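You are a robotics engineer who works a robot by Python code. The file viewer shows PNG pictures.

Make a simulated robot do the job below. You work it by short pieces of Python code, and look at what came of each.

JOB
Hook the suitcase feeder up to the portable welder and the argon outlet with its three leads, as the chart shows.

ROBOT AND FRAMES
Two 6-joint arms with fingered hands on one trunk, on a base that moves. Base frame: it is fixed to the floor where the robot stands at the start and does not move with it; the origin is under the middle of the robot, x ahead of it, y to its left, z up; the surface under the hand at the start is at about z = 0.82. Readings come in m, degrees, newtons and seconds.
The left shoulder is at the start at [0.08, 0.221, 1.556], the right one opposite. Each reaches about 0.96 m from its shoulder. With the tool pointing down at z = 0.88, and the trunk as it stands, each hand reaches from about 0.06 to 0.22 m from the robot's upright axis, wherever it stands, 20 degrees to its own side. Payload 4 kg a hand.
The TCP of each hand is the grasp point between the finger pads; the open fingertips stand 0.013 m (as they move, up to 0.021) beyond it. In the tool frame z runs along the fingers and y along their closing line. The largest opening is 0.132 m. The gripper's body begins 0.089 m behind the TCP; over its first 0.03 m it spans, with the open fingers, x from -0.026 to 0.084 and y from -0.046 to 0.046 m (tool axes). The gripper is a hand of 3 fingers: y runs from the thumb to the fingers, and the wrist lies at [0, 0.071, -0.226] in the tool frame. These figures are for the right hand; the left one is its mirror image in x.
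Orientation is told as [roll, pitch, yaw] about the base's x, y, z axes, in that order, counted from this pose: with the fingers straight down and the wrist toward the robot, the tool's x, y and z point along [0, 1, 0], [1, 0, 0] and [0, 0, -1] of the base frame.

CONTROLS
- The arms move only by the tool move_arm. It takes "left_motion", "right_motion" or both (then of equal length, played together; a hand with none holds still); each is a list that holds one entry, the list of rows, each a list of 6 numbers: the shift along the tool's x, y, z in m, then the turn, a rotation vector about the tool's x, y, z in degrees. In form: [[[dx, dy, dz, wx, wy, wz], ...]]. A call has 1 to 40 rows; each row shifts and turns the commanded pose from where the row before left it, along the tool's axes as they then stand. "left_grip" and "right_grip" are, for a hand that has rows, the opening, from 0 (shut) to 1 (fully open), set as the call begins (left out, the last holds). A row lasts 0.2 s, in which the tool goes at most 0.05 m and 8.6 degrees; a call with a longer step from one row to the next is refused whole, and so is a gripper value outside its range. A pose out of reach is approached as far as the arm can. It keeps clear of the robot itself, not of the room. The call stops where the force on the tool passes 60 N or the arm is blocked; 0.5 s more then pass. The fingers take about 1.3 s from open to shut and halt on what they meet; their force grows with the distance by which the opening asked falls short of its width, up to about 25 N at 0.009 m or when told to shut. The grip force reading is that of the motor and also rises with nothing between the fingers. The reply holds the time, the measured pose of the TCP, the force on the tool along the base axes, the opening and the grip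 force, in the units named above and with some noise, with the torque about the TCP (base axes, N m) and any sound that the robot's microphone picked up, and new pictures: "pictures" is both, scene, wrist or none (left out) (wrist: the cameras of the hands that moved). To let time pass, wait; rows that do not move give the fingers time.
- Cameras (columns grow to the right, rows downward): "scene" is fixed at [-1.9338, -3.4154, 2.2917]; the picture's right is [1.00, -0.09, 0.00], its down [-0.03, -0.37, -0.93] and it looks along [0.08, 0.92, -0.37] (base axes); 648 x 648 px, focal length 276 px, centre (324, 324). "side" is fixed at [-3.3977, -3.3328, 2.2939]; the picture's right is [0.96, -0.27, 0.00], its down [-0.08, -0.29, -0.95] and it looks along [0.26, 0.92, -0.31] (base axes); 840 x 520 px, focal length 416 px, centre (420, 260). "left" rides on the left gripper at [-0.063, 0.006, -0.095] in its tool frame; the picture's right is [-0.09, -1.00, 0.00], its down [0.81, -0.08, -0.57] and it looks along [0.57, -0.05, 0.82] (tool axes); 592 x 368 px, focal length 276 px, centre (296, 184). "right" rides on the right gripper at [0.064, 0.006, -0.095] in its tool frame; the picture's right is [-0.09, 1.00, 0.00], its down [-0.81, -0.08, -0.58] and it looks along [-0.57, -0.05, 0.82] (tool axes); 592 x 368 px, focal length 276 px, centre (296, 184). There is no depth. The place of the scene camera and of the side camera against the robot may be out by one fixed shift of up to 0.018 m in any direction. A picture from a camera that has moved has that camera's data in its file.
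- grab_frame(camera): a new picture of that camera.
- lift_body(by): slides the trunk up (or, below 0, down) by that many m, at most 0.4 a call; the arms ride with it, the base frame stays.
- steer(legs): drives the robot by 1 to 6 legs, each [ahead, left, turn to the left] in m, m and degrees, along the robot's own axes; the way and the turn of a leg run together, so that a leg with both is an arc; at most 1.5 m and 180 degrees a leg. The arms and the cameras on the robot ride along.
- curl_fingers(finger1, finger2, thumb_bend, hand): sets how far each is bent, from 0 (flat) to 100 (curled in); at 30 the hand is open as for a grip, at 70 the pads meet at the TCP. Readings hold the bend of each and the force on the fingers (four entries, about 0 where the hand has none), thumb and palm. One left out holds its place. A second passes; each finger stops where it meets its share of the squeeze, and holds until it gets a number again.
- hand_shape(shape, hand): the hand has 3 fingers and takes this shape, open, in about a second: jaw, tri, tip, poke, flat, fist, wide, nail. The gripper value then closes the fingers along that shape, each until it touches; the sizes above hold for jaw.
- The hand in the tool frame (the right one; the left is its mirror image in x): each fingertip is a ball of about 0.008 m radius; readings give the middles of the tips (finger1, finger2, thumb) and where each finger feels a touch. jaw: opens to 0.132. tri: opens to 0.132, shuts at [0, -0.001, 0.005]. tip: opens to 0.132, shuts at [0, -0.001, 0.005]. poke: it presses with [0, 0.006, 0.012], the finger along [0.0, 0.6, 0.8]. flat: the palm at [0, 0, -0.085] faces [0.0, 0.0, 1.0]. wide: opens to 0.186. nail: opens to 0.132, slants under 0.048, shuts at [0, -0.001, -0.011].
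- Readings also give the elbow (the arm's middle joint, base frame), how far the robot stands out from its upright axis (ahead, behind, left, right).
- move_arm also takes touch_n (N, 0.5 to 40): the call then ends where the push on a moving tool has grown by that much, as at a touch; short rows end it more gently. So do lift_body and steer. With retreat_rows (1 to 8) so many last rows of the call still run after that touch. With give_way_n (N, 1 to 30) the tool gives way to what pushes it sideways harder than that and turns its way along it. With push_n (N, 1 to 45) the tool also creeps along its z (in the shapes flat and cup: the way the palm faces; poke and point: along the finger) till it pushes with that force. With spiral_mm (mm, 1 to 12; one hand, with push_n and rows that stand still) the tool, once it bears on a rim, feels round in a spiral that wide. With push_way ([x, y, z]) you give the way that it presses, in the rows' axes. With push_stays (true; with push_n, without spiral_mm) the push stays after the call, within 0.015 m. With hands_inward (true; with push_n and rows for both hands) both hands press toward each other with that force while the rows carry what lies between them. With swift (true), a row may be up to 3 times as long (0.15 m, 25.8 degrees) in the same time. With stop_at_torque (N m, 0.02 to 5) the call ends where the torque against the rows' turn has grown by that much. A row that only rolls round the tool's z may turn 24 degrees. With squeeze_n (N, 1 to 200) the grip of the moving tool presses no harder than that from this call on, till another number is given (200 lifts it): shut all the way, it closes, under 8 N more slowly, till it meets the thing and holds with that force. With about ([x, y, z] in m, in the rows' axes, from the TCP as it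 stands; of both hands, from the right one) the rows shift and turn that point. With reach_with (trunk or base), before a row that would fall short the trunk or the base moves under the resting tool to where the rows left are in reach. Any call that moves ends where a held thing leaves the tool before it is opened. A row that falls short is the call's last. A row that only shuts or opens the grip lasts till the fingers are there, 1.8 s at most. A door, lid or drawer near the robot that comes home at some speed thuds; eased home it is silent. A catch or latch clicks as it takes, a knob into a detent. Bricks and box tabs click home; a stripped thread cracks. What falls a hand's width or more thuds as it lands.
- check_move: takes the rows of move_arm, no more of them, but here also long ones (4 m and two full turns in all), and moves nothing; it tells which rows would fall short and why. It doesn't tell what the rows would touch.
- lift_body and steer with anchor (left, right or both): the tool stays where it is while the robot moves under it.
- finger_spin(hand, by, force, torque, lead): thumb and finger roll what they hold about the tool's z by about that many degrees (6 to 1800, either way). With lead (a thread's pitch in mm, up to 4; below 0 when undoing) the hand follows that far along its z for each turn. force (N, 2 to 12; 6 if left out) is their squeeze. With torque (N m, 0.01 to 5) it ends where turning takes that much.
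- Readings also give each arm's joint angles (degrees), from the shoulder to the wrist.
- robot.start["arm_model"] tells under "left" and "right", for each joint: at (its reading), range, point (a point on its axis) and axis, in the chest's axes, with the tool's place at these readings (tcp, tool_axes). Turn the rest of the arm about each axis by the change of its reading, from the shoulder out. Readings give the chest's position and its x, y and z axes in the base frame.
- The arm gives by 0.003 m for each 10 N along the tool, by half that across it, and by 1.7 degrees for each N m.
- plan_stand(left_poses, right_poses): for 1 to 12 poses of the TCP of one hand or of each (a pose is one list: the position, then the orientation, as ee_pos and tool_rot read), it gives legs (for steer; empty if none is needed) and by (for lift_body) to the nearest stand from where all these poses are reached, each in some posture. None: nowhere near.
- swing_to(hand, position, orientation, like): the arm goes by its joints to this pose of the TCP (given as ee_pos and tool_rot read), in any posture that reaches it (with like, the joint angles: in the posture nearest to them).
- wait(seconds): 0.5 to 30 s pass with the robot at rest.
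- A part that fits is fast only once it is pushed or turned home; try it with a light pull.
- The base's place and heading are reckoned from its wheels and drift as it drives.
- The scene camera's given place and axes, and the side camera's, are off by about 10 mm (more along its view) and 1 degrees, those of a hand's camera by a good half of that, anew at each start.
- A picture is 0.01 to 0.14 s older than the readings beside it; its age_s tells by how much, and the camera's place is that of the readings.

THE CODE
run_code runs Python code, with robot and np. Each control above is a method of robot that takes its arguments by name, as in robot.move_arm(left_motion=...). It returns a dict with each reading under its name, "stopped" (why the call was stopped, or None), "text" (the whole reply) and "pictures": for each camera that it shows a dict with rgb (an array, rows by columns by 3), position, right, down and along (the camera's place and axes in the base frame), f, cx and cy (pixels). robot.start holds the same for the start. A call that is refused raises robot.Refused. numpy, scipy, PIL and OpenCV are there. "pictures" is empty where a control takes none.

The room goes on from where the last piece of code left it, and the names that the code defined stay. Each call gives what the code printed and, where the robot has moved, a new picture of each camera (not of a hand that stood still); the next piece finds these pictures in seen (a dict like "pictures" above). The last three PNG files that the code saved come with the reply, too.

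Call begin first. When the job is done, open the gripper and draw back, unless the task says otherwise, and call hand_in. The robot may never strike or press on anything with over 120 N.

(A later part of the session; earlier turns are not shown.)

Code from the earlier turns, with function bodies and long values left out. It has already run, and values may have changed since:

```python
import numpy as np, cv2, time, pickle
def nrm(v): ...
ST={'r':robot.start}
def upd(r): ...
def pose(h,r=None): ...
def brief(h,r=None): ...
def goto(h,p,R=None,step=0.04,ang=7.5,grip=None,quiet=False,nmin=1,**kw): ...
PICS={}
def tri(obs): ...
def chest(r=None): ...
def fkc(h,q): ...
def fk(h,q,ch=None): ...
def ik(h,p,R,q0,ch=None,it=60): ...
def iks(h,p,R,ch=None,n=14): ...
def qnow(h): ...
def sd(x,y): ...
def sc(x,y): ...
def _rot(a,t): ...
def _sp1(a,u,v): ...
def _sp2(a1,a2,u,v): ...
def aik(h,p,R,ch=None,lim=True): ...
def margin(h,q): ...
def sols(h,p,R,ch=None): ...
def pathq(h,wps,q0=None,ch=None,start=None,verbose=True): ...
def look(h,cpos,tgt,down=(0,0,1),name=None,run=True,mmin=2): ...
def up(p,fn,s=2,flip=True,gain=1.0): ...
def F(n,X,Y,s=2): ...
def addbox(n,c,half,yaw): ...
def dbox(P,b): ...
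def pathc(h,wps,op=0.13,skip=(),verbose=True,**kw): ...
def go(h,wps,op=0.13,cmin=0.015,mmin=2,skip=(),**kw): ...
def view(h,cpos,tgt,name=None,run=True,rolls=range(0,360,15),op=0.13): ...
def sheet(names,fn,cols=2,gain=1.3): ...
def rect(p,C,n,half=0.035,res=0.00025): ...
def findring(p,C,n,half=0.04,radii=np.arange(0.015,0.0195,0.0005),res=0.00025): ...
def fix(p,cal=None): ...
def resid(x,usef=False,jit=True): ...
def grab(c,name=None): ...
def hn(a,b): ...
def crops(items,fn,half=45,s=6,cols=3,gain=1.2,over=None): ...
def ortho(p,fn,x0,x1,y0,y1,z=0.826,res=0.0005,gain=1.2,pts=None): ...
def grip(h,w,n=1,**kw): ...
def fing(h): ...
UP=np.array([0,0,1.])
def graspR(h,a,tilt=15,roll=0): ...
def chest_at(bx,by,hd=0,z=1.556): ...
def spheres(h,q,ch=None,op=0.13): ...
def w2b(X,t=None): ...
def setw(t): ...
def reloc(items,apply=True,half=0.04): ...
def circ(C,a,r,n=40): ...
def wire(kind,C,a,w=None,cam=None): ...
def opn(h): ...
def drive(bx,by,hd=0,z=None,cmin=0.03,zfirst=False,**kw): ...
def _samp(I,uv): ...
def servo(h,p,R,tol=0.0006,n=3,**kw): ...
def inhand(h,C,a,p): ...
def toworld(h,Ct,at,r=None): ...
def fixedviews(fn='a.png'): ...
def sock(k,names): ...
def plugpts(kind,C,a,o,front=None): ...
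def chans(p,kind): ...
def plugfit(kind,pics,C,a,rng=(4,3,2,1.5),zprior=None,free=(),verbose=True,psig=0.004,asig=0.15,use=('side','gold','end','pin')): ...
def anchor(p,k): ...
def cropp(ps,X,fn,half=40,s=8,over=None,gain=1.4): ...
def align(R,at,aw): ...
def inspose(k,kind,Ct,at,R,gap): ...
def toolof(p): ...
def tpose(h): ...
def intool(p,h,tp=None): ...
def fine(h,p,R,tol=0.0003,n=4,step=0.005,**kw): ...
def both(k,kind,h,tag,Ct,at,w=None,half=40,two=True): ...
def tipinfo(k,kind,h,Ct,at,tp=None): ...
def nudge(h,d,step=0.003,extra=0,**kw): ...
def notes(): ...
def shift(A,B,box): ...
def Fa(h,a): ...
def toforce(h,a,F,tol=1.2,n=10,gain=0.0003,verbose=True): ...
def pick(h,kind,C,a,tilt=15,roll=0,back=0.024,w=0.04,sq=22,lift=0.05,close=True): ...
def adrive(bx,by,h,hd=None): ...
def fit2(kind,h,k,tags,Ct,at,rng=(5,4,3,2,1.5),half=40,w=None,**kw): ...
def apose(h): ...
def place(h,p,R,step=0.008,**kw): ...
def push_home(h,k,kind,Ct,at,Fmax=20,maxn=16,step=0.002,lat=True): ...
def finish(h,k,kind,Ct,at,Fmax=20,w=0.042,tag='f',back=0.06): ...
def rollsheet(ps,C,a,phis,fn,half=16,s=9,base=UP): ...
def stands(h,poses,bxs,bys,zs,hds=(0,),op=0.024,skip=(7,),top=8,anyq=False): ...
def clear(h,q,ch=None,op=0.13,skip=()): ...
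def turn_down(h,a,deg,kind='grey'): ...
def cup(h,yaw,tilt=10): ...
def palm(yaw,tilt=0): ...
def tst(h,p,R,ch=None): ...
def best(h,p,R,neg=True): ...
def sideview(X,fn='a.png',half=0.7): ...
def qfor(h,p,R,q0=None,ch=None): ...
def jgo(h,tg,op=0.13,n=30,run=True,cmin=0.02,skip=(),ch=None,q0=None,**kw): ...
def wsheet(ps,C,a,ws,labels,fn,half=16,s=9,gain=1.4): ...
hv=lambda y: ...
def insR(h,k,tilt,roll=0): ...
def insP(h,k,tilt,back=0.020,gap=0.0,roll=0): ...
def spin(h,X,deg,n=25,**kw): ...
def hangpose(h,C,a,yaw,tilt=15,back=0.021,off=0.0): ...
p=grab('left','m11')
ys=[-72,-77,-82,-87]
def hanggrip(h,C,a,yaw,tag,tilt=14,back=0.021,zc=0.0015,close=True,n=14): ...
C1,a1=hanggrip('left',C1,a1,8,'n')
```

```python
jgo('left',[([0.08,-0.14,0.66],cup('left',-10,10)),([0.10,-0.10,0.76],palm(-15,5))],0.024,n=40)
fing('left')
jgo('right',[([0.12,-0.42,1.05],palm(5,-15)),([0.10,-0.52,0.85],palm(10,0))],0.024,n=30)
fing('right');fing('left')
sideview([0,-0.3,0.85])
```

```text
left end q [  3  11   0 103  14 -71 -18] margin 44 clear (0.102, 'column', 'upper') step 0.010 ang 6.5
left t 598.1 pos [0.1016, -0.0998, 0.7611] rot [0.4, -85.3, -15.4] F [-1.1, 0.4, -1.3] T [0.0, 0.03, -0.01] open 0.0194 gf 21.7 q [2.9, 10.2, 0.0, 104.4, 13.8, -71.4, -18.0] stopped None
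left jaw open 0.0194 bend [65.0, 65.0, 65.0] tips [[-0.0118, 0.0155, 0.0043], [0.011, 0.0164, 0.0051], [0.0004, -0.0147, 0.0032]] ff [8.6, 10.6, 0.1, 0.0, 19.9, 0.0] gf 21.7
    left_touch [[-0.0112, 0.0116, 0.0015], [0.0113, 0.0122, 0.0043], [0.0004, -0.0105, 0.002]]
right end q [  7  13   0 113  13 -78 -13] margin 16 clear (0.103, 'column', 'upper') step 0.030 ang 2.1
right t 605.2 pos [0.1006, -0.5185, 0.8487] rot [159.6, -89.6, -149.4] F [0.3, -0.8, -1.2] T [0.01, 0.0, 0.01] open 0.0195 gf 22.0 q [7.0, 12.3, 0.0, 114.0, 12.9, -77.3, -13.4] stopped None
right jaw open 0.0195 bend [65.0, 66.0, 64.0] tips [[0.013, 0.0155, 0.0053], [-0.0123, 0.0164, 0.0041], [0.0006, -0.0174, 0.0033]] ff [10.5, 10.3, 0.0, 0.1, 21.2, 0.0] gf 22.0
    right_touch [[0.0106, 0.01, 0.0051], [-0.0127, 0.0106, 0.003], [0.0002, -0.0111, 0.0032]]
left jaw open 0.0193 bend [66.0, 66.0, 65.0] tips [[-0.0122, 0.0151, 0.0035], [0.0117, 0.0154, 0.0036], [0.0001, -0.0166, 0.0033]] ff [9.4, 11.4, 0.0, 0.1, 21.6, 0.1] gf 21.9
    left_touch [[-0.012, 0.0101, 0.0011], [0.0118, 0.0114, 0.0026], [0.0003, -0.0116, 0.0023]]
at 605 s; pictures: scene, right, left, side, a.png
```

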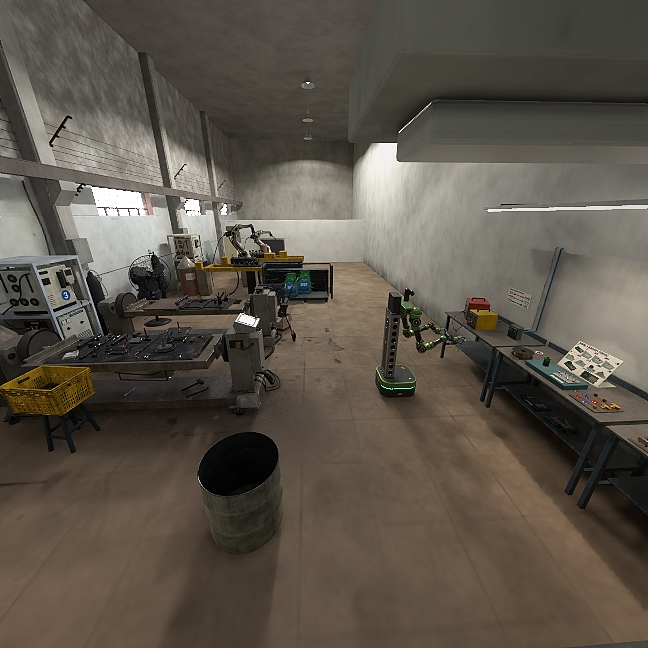

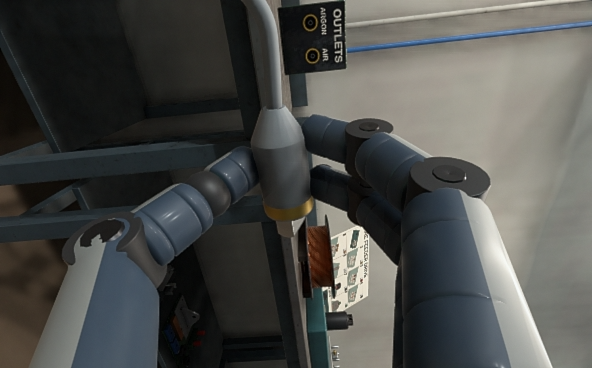

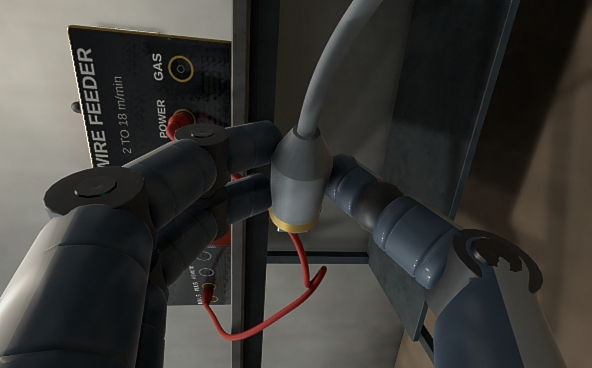

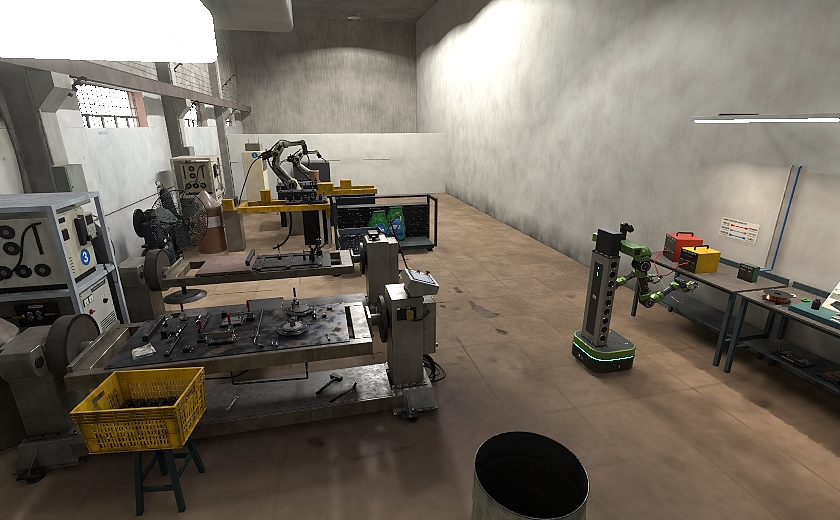

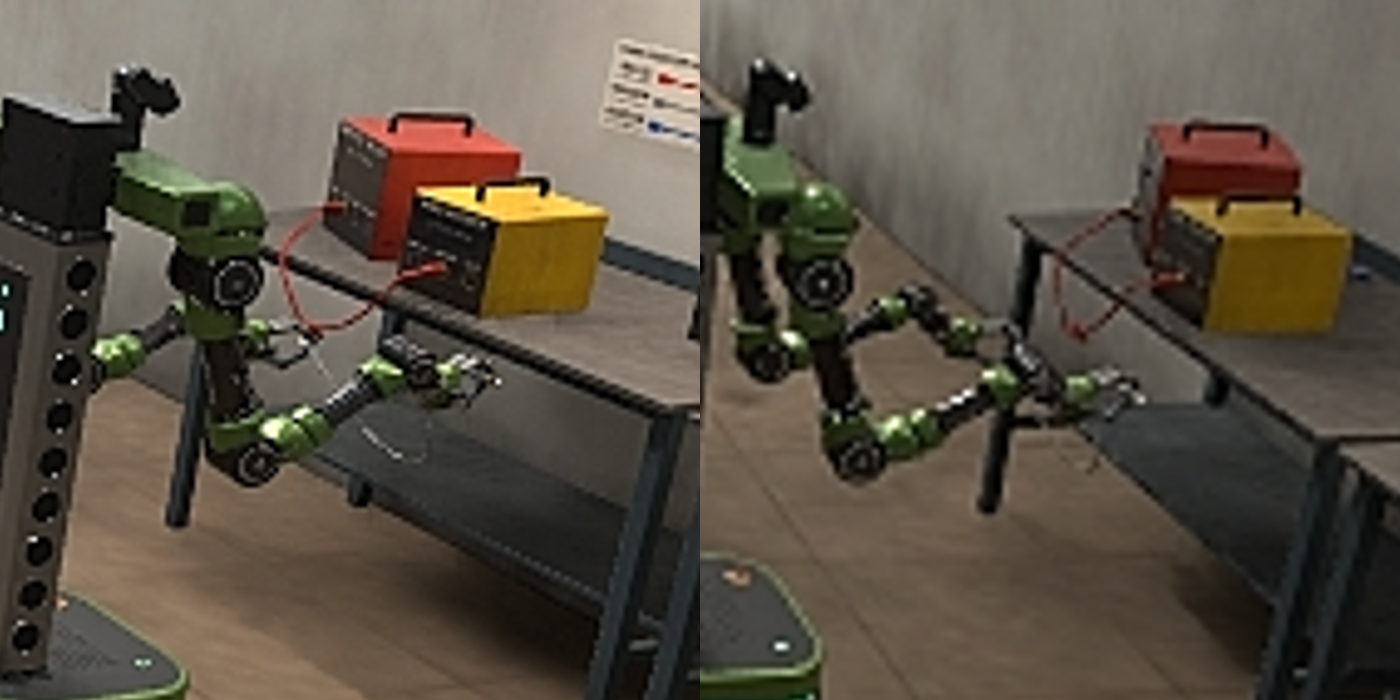

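```python
jgo('left',[([0.12,-0.18,1.0],palm(-15,-10)),([0.06,-0.32,1.205],palm(-15,-20))],0.024,n=36)
fing('left')
jgo('right',[([0.08,-0.47,0.74],cup('right',15,5)),([0.05,-0.39,0.65],cup('right',20,6))],0.024,n=40)
fing('right');fing('left')
sideview([0,-0.3,0.85])
```

```text
left end q [-27  46   0 119 -11 -95   3] margin 20 clear (0.102, 'column', 'upper') step 0.026 ang 1.5
left t 613.2 pos [0.0587, -0.3225, 1.2053] rot [179.2, -70.2, 165.3] F [-0.1, 1.2, -0.3] T [0.02, -0.01, 0.03] open 0.0193 gf 22.1 q [-27.5, 46.0, 0.0, 120.0, -10.8, -96.4, 2.5] stopped None
left jaw open 0.0193 bend [66.0, 65.0, 65.0] tips [[-0.0122, 0.0151, 0.0035], [0.0116, 0.0166, 0.0045], [0.0001, -0.0166, 0.0033]] ff [9.1, 10.6, 0.1, 0.0, 20.5, 0.0] gf 22.1
    left_touch [[-0.0105, 0.0098, 0.0024], [0.0117, 0.0112, 0.0043], [0.0, -0.0106, 0.0022]]
right end q [  3   4   0  82  87 -62   2] margin 33 clear (0.103, 'column', 'upper') step 0.016 ang 5.4
right t 621.6 pos [0.0501, -0.3913, 0.6485] rot [83.5, 0.0, -70.1] F [-0.2, 0.7, -0.6] T [0.02, 0.01, 0.01] open 0.0195 gf 22.0 q [3.7, 3.3, 0.0, 83.2, 86.4, -62.7, 2.5] stopped None
right jaw open 0.0195 bend [66.0, 66.0, 64.0] tips [[0.013, 0.0155, 0.0053], [-0.0123, 0.0164, 0.0041], [0.0006, -0.0174, 0.0033]] ff [10.8, 9.7, 0.1, 0.1, 20.5, 0.1] gf 22.0
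    right_touch [[0.011, 0.0104, 0.0043], [-0.0124, 0.0104, 0.0037], [0.0002, -0.0103, 0.0031]]
left jaw open 0.0189 bend [66.0, 65.0, 65.0] tips [[-0.0122, 0.0151, 0.0035], [0.0116, 0.0166, 0.0045], [-0.0003, -0.0157, 0.003]] ff [4.7, 8.5, 0.0, 0.0, 13.7, 0.0] gf 15.4
    left_touch [[-0.0097, 0.0099, 0.0009], [0.0123, 0.012, 0.0036], [0.0005, -0.0102, 0.0024]]
at 622 s; pictures: scene, right, left, side, a.png
```

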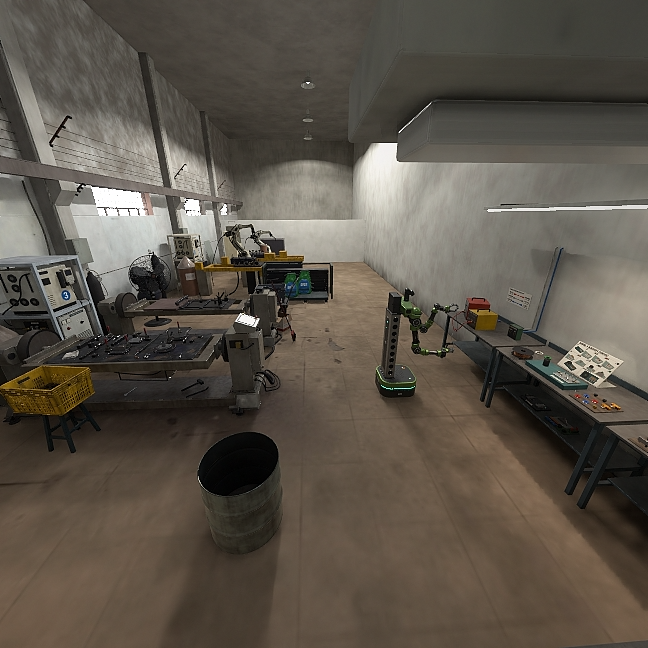

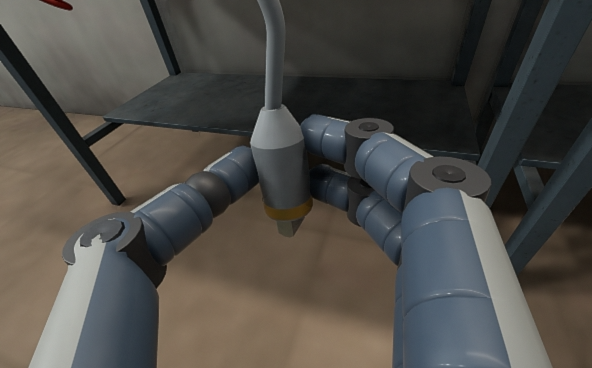

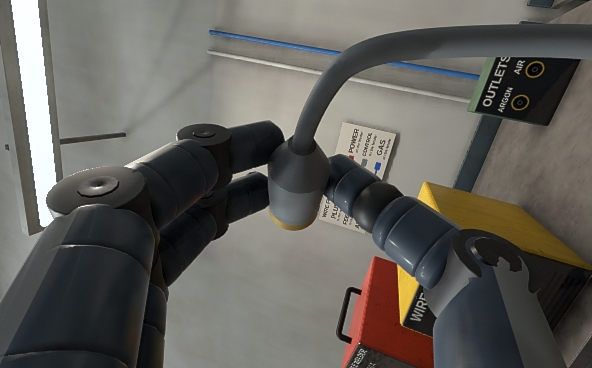

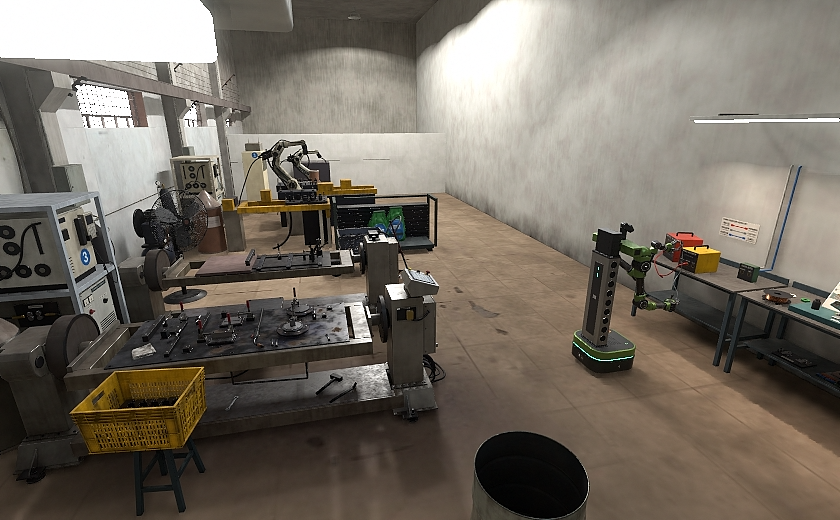

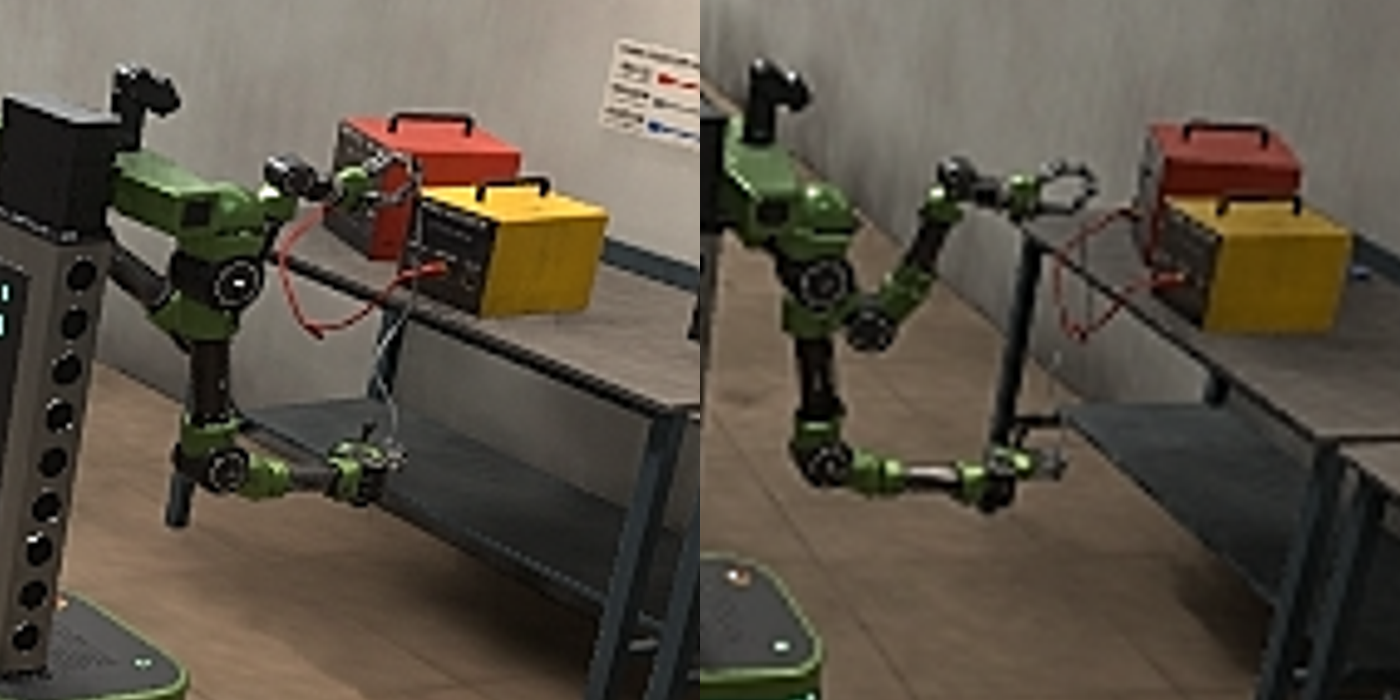

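```python
def held(h,Ct,at,name=None,p=None,rng=(8,5,3,2)):
    p=p or grab(h,name);A=intool(p,h);Ct,at=plugfit('grey',[A],np.array(Ct),nrm(at),rng=rng);return Ct,at,A
Cl,al,A0=held('left',[0.020,0.001,0.007],[0.96,0,0.27],p=PICS['nc'])
Cl2,al2,A=held('left',Cl,al,'o1')
cropp([A0],Cl-al*0.02,'a.png',half=90,s=4,over=wire('grey',Cl,al),gain=1.5)
cropp([A],Cl-al*0.02,'b.png',half=90,s=4,over=wire('grey',Cl2,al2),gain=1.8)
fing('left')
```

```text
grey C [0.0206 0.001  0.0074] a [ 0.959  -0.0324  0.2816] n [43] med px 0.22 sd mm [0.4  0.08 0.37] deg [0.2 0.5] {}
grey C [0.0199 0.0007 0.0082] a [ 0.9109 -0.0183  0.4122] n [43] med px 0.21 sd mm [0.44 0.09 0.44] deg [0.2 0.4] {}
left jaw open 0.0189 bend [66.0, 65.0, 65.0] tips [[-0.0122, 0.0151, 0.0035], [0.0116, 0.0166, 0.0045], [-0.0003, -0.0157, 0.003]] ff [4.7, 8.5, 0.0, 0.0, 13.7, 0.0] gf 15.4
    left_touch [[-0.0097, 0.0099, 0.0009], [0.0123, 0.012, 0.0036], [0.0005, -0.0102, 0.0024]]
at 622 s; pictures: a.png, b.png
```

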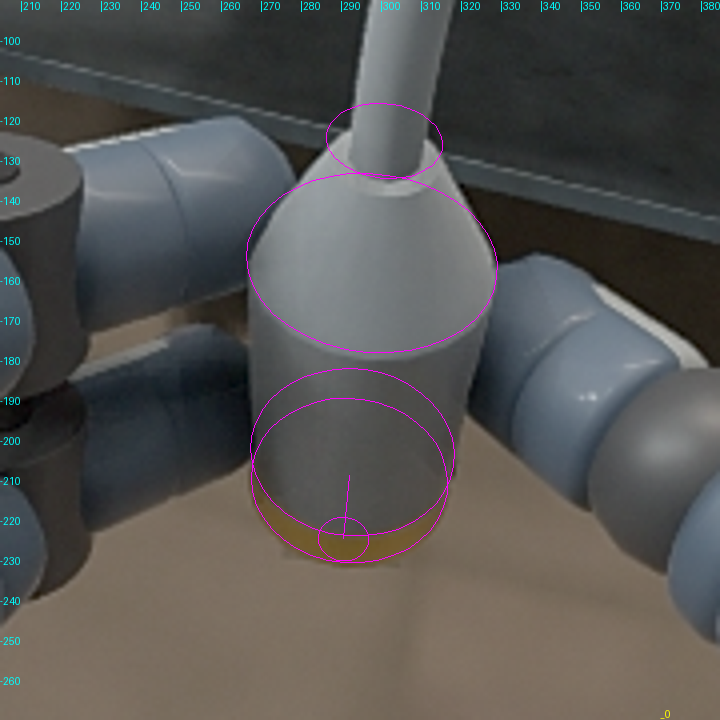

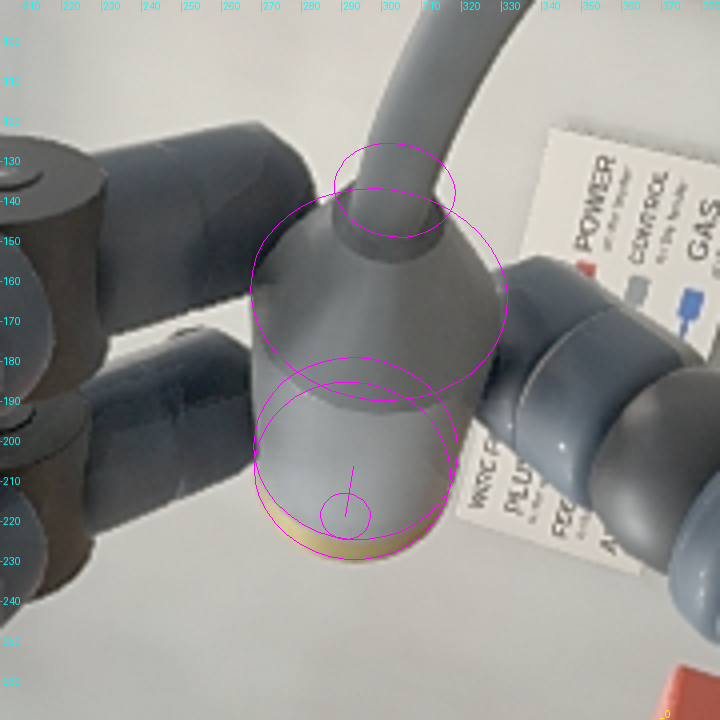

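```python
for i in range(3):
    upd(robot.wait(seconds=5));Cl2,al2,A=held('left',Cl2,al2,rng=(4,3,2));fing('left');print(ST['r']['left_contact_force'],ST['r']['left_ft_torque'],ST['r']['right_contact_force'])
    notes()
```

```text
grey C [0.0202 0.0004 0.0091] a [ 0.8936 -0.0149  0.4485] n [44] med px 0.14 sd mm [0.43 0.08 0.43] deg [0.2 0.3] {}
left jaw open 0.0177 bend [67.0, 65.0, 65.0] tips [[-0.0119, 0.014, 0.0047], [0.0116, 0.0166, 0.0045], [0.0002, -0.0152, 0.0038]] ff [4.5, 8.0, 0.0, 0.0, 13.0, 0.0] gf 15.5
    left_touch [[-0.0107, 0.0105, 0.0013], [0.0122, 0.011, 0.0042], [0.0011, -0.0102, 0.0022]]
[0.1, -0.4, -0.1] [0.03, 0.03, -0.01] [0.3, -0.5, -0.5]
grey C [0.0206 0.0003 0.0095] a [ 0.8906 -0.0162  0.4546] n [50] med px 0.16 sd mm [0.4  0.09 0.38] deg [0.2 0.3] {}
left jaw open 0.0177 bend [67.0, 65.0, 65.0] tips [[-0.0119, 0.014, 0.0047], [0.0116, 0.0166, 0.0045], [0.0002, -0.0152, 0.0038]] ff [4.7, 8.0, 0.0, 0.1, 12.9, 0.0] gf 15.4
    left_touch [[-0.0106, 0.0095, 0.0012], [0.0129, 0.0114, 0.004], [0.0016, -0.01, 0.0019]]
[0.4, -0.1, -0.9] [0.0, -0.03, 0.0] [-0.6, 0.9, -0.1]
grey C [0.0216 0.     0.0102] a [ 0.8986 -0.0168  0.4385] n [50] med px 0.16 sd mm [0.38 0.11 0.37] deg [0.2 0.3] {}
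left jaw open 0.0184 bend [67.0, 65.0, 65.0] tips [[-0.0119, 0.014, 0.0047], [0.0123, 0.0166, 0.0043], [0.0002, -0.0152, 0.0038]] ff [3.9, 8.8, 0.1, 0.0, 13.1, 0.0] gf 15.3
    left_touch [[-0.01, 0.0106, 0.0009], [0.0117, 0.0114, 0.0042], [0.0012, -0.0105, 0.0028]]
[-0.5, -0.1, -1.2] [0.06, 0.0, 0.02] [-0.3, -0.2, -0.7]
at 637 s; pictures: scene, side
```

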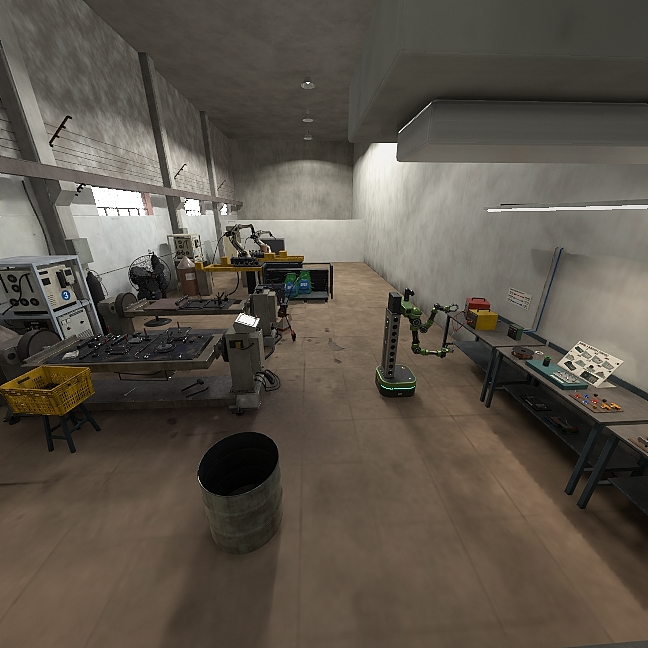

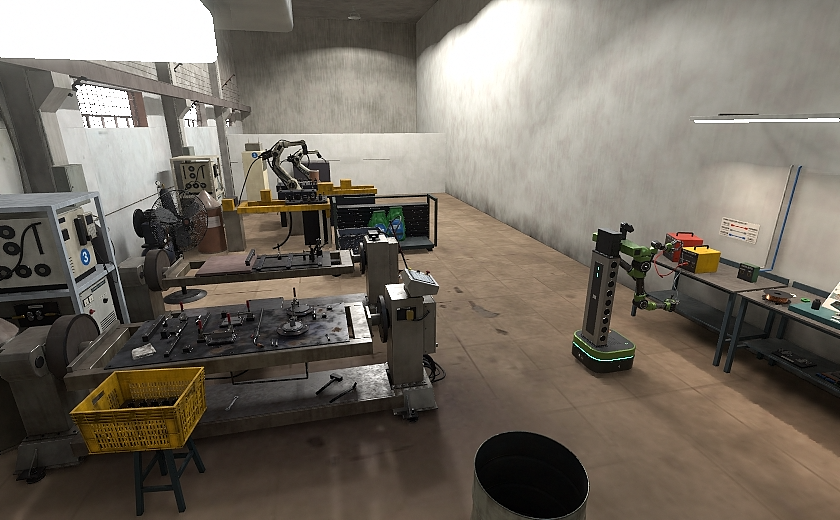

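```python
jgo('right',[([0.08,-0.47,0.74],cup('right',15,5)),([0.10,-0.52,0.85],palm(10,0))],0.024,n=34)
jgo('left',[([0.12,-0.18,1.0],palm(-15,-10)),([0.10,-0.10,0.78],palm(-15,5))],0.024,n=28)
jgo('right',[([0.12,-0.42,1.05],palm(5,-15)),([0.03,-0.25,1.205],palm(0,-20))],0.024,n=28)
jgo('left',[([0.08,-0.14,0.68],cup('left',-10,15)),([0.045,-0.185,0.625],cup('left',-5,24))],0.024,n=36)
fing('right');fing('left')
Cl2,al2,A=held('left',Cl2,al2,'o2',rng=(6,4,3,2))
sideview([0,-0.3,0.85])
```

```text
right end q [  7  13   0 113  12 -78 -13] margin 34 clear (0.103, 'column', 'upper') step 0.019 ang 6.3
right t 643.8 pos [0.0979, -0.5196, 0.8505] rot [133.2, -89.8, -123.3] F [-1.1, -0.2, -0.4] T [-0.06, -0.01, 0.04] open 0.0195 gf 21.7 q [7.0, 12.1, 0.0, 114.9, 12.7, -78.1, -13.0] stopped None
left end q [  3  12   0 105  14 -74 -18] margin 19 clear (0.102, 'column', 'upper') step 0.033 ang 2.0
left t 650.3 pos [0.0988, -0.0987, 0.7792] rot [-1.4, -85.4, -13.2] F [-0.8, -1.0, 0.3] T [-0.01, -0.02, 0.03] open 0.0174 gf 15.0 q [2.9, 10.9, 0.0, 106.6, 13.5, -74.0, -16.8] stopped None
right end q [-38  46   0 118 -36 -98  10] margin 17 clear (0.103, 'column', 'upper') step 0.032 ang 2.1
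right t 657.1 pos [0.029, -0.2495, 1.2038] rot [-178.9, -69.3, 179.3] F [-0.5, 0.3, -0.8] T [-0.03, -0.02, 0.02] open 0.0195 gf 21.5 q [-38.0, 45.5, 0.0, 119.8, -36.4, -97.5, 8.8] stopped None
left end q [ -4   2   0  92  62 -49  38] margin 40 clear (0.102, 'column', 'upper') step 0.012 ang 6.2
left t 664.8 pos [0.0467, -0.1857, 0.6249] rot [-66.0, 0.4, 84.5] F [-0.2, -0.1, 0.0] T [-0.02, 0.0, -0.02] open 0.0176 gf 15.2 q [-4.2, 1.2, 0.0, 92.8, 62.2, -49.4, 38.0] stopped None
right jaw open 0.0196 bend [66.0, 66.0, 64.0] tips [[0.0117, 0.0144, 0.0048], [-0.0123, 0.0164, 0.0041], [0.0006, -0.0174, 0.0033]] ff [10.1, 10.5, 0.0, 0.1, 21.1, 0.0] gf 22.2
    right_touch [[0.0109, 0.0102, 0.0039], [-0.012, 0.0112, 0.003], [-0.0008, -0.011, 0.0029]]
left jaw open 0.0176 bend [67.0, 65.0, 65.0] tips [[-0.013, 0.0149, 0.0044], [0.0116, 0.0167, 0.0042], [-0.0001, -0.0148, 0.0033]] ff [3.7, 8.2, 0.0, 0.0, 11.9, 0.0] gf 15.2
    left_touch [[-0.0101, 0.0087, 0.0012], [0.011, 0.0107, 0.0041], [0.0004, -0.0091, 0.0028]]
grey C [0.0196 0.0001 0.0085] a [ 0.8823 -0.0482  0.4683] n [43] med px 0.16 sd mm [0.36 0.11 0.35] deg [0.3 0.3] {}
at 665 s; pictures: scene, right, left, side, a.png
```

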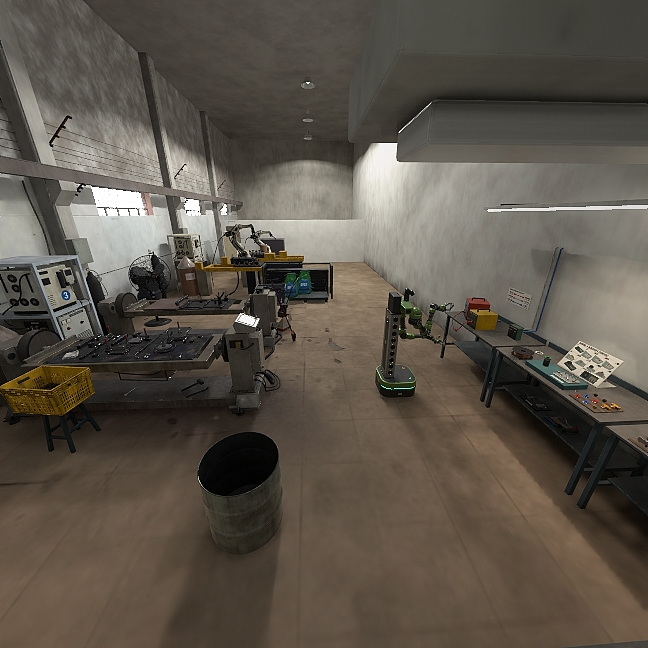

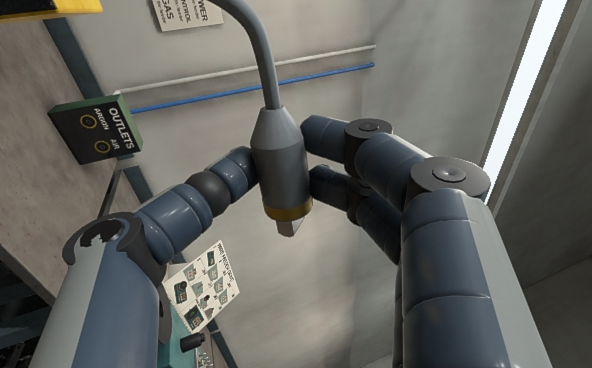

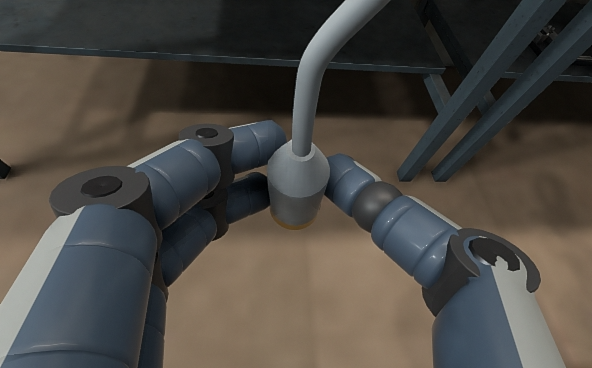

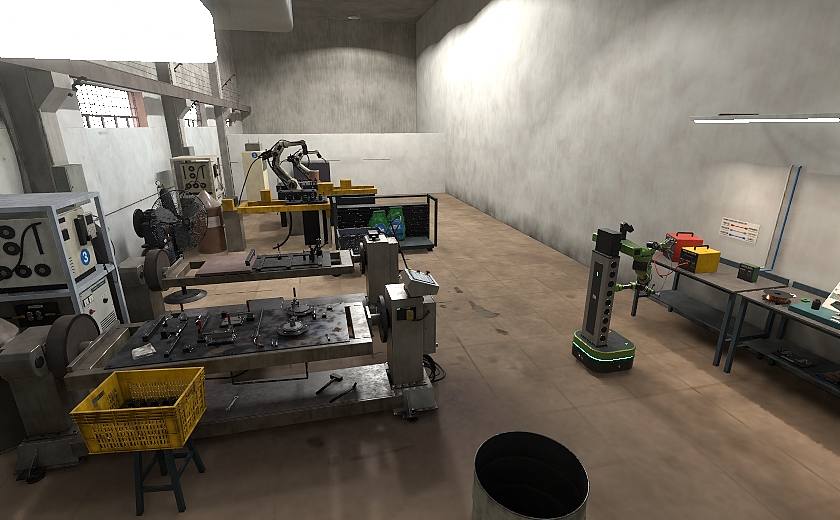

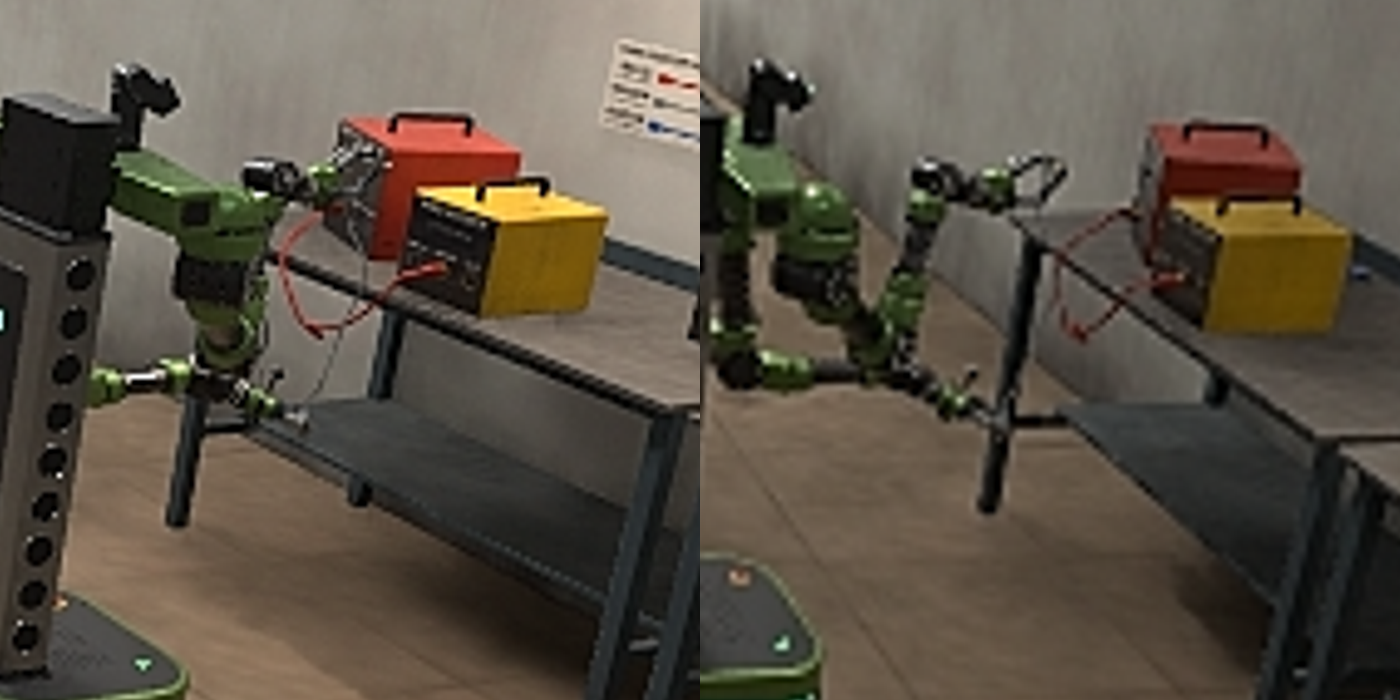

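```python
nudge('left',[0,0,-0.025],step=0.003,extra=3);brief('left');brief('right')
grip('left',0.05);pp,RR=pose('left')
C1=pp+RR@Cl2;a1=-UP
goto('left',pp-hv(-5)*0.03,step=0.008)
jgo('left',[hangpose('left',C1+[0,0,-0.035],-UP,-5,tilt=5,off=0.03)],0.05,n=14)
upd(robot.wait(seconds=3))
p=grab('left','p0');C1,a1=plugfit('grey',[p],C1,a1,rng=(14,10,6,3,2))
ys=[-70,-80,-90,-100]
cropp([p],C1,'b.png',half=60,s=6,over=wire('grey',C1,a1),gain=1.3)
wsheet([p],C1,a1,[None]+[hv(y) for y in ys],['-']+ys,'a.png',half=22,s=7)
```

```text
left t 667.2 pos [0.0444, -0.1842, 0.6008] rot [-65.9, 0.4, 84.8] F [-0.8, -0.8, 0.1] T [-0.03, -0.02, 0.01] open 0.0176 gf 16.0 q [-4.2, 1.3, 0.0, 88.6, 65.2, -47.1, 33.5] stopped None
right t 667.2 pos [0.0293, -0.2495, 1.2038] rot [-178.6, -69.9, 179.1] F [-0.8, -0.1, -0.1] T [-0.01, 0.0, -0.02] open 0.0195 gf 22.5 q [-37.9, 45.9, 0.0, 119.7, -36.3, -98.3, 8.6] stopped None
left t 670.1 pos [0.014, -0.1823, 0.6003] rot [-65.9, 0.4, 84.8] F [-0.2, 0.1, -0.7] T [0.0, -0.05, 0.0] open 0.0486 gf 0.1 q [-4.2, -3.4, 0.0, 93.7, 64.9, -47.3, 34.0] stopped None
left end q [ -4  -2   0  74 104 -43 -19] margin 53 clear (0.102, 'column', 'upper') step 0.005 ang 2.7
left t 673.5 pos [0.0105, -0.1819, 0.5684] rot [-85.0, -0.2, 84.9] F [0.3, 1.1, 0.3] T [0.04, -0.01, -0.01] open 0.0486 gf 0.0 q [-4.2, -2.5, 0.0, 74.8, 103.6, -43.2, -19.0] stopped None
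grey C [ 0.0443 -0.1931  0.5796] a [ 0.1843 -0.2833 -0.9411] n [53] med px 0.19 sd mm [0.51 0.14 0.23] deg [0.9 0.7] {}
at 676 s; pictures: scene, left, side, b.png, a.png
```

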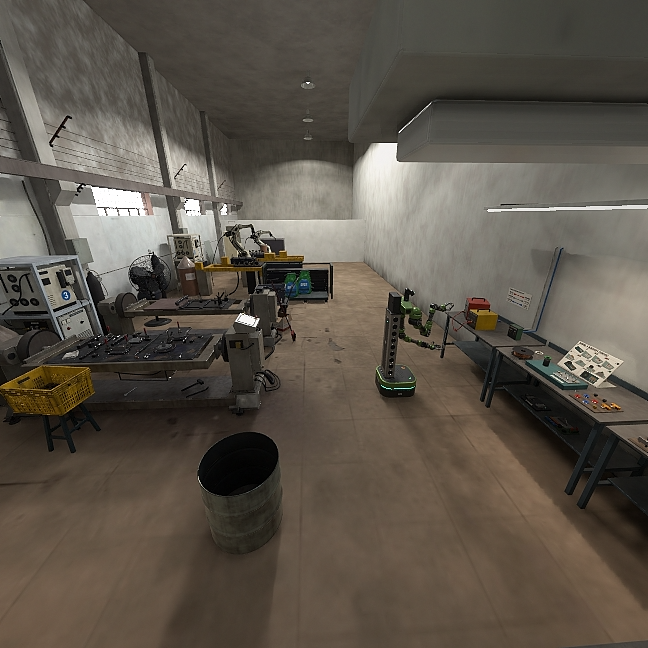

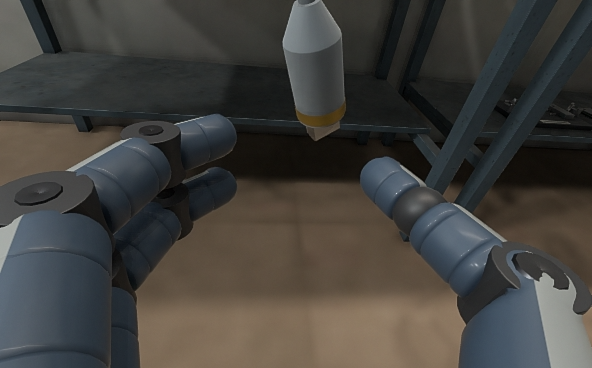

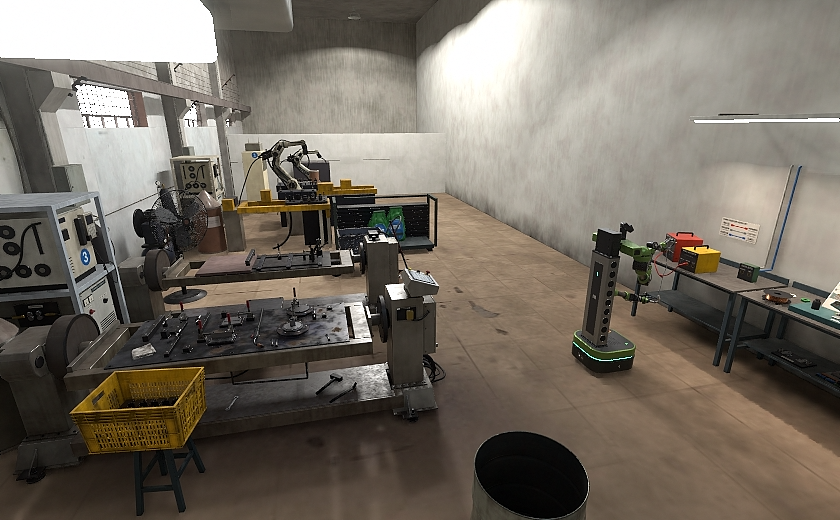

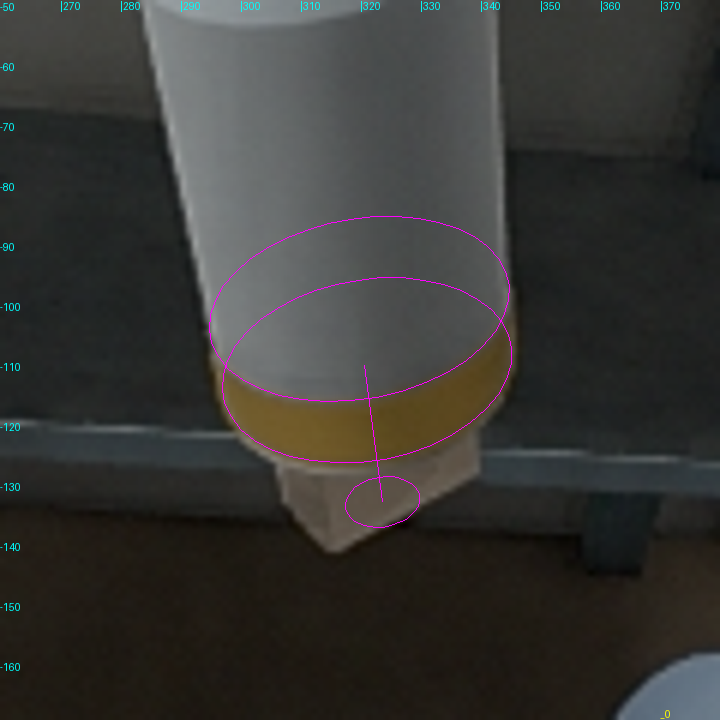

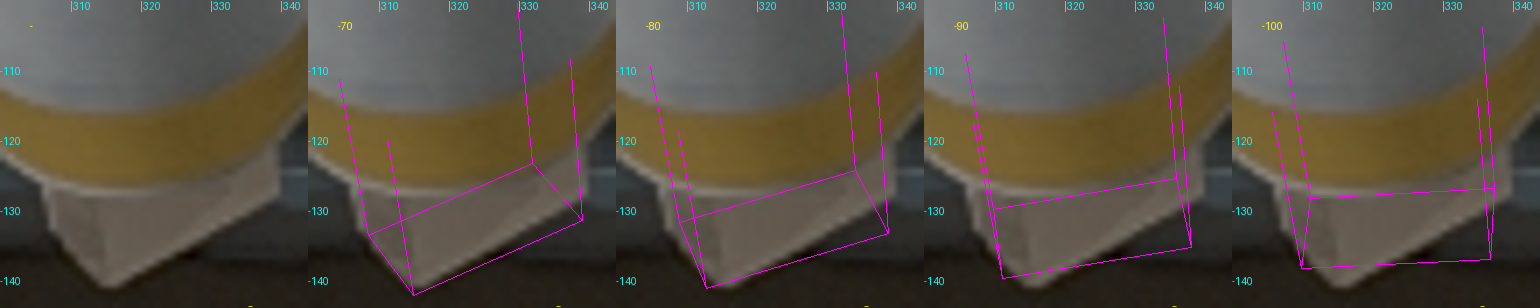

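```python
pp,RR=pose('left')
goto('left',pp-hv(-5)*0.07+[0,0.02,0],step=0.015)
pp,RR=pose('left')
jgo('left',[(np.array([-0.10,-0.02,0.57]),cup('left',15,10))],0.05,n=20)
pr,Rr=pose('right');d=np.array([-0.03,0.21,0.0])
jgo('right',[(pr+d,Rr)],0.024,n=30)
C1=C1+d
for y in(15,20,25,30): print(y,tst('left',*hangpose('left',C1,a1,y,tilt=13)))
jgo('left',[hangpose('left',C1+[0,0,-0.035],-UP,22,tilt=8,off=0.04)],0.05,n=14)
upd(robot.wait(seconds=3))
p=grab('left','p1');C1,a1=plugfit('grey',[p],C1,a1,rng=(14,10,6,3,2))
ys=[-50,-57,-64,-71]
cropp([p],C1,'b.png',half=60,s=6,over=wire('grey',C1,a1),gain=1.3)
wsheet([p],C1,a1,[None]+[hv(y) for y in ys],['-']+ys,'a.png',half=22,s=7)
```

```text
left t 677.9 pos [-0.0597, -0.1549, 0.5684] rot [-84.9, -0.3, 85.0] F [-0.4, -0.2, -0.2] T [-0.02, -0.02, 0.0] open 0.0486 gf 0.0 q [0.6, -13.1, 0.0, 84.9, 101.5, -47.6, -18.1] stopped None
left end q [ 16 -21   0  94  97 -42 -10] margin 45 clear (0.036, 'column', 'upper') step 0.013 ang 1.9
left t 683.0 pos [-0.0984, -0.0198, 0.5681] rot [-80.2, 0.0, 104.9] F [1.0, 0.6, -0.2] T [0.0, 0.03, 0.0] open 0.0486 gf 0.2 q [15.7, -20.7, 0.0, 94.0, 97.3, -42.0, -10.4] stopped None
right end q [-57  57   0  88 -52 -89  28] margin 17 clear (0.098, 'column', 'upper') step 0.014 ang 0.2
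right t 689.3 pos [-0.0013, -0.041, 1.2041] rot [-179.9, -69.8, -179.9] F [-0.2, -0.1, -1.0] T [-0.03, -0.01, -0.04] open 0.0194 gf 21.7 q [-56.9, 56.6, 0.0, 89.2, -52.6, -89.7, 28.3] stopped None
15 [([18, -4, 0, 78, 114, -49, -8], 50), ([18, -4, 0, 78, -66, 49, 172], 0)]
20 [([15, -5, 0, 81, 117, -41, -9], 47), ([15, -5, 0, 81, -63, 41, 171], 1)]
25 [([12, -6, 0, 83, 121, -34, -11], 43), ([12, -6, 0, 83, -59, 34, 169], 3)]
30 [([9, -6, 0, 84, 126, -26, -15], 38), ([9, -6, 0, 84, -54, 26, 165], 7)]
left end q [ 10 -10   0  85 105 -30 -15] margin 45 clear (0.036, 'column', 'upper') step 0.011 ang 1.0
left t 692.5 pos [-0.0283, -0.0004, 0.572] rot [-82.0, 0.2, 112.0] F [-0.3, 0.0, -0.3] T [0.01, 0.0, 0.01] open 0.0486 gf 0.0 q [9.9, -11.1, 0.0, 86.1, 104.6, -29.9, -14.8] stopped None
grey C [0.0164 0.017  0.5804] a [ 0.1966 -0.2812 -0.9393] n [54] med px 0.09 sd mm [0.43 0.19 0.22] deg [1.  0.3] {}
at 696 s; pictures: scene, right, left, side, b.png, a.png
```

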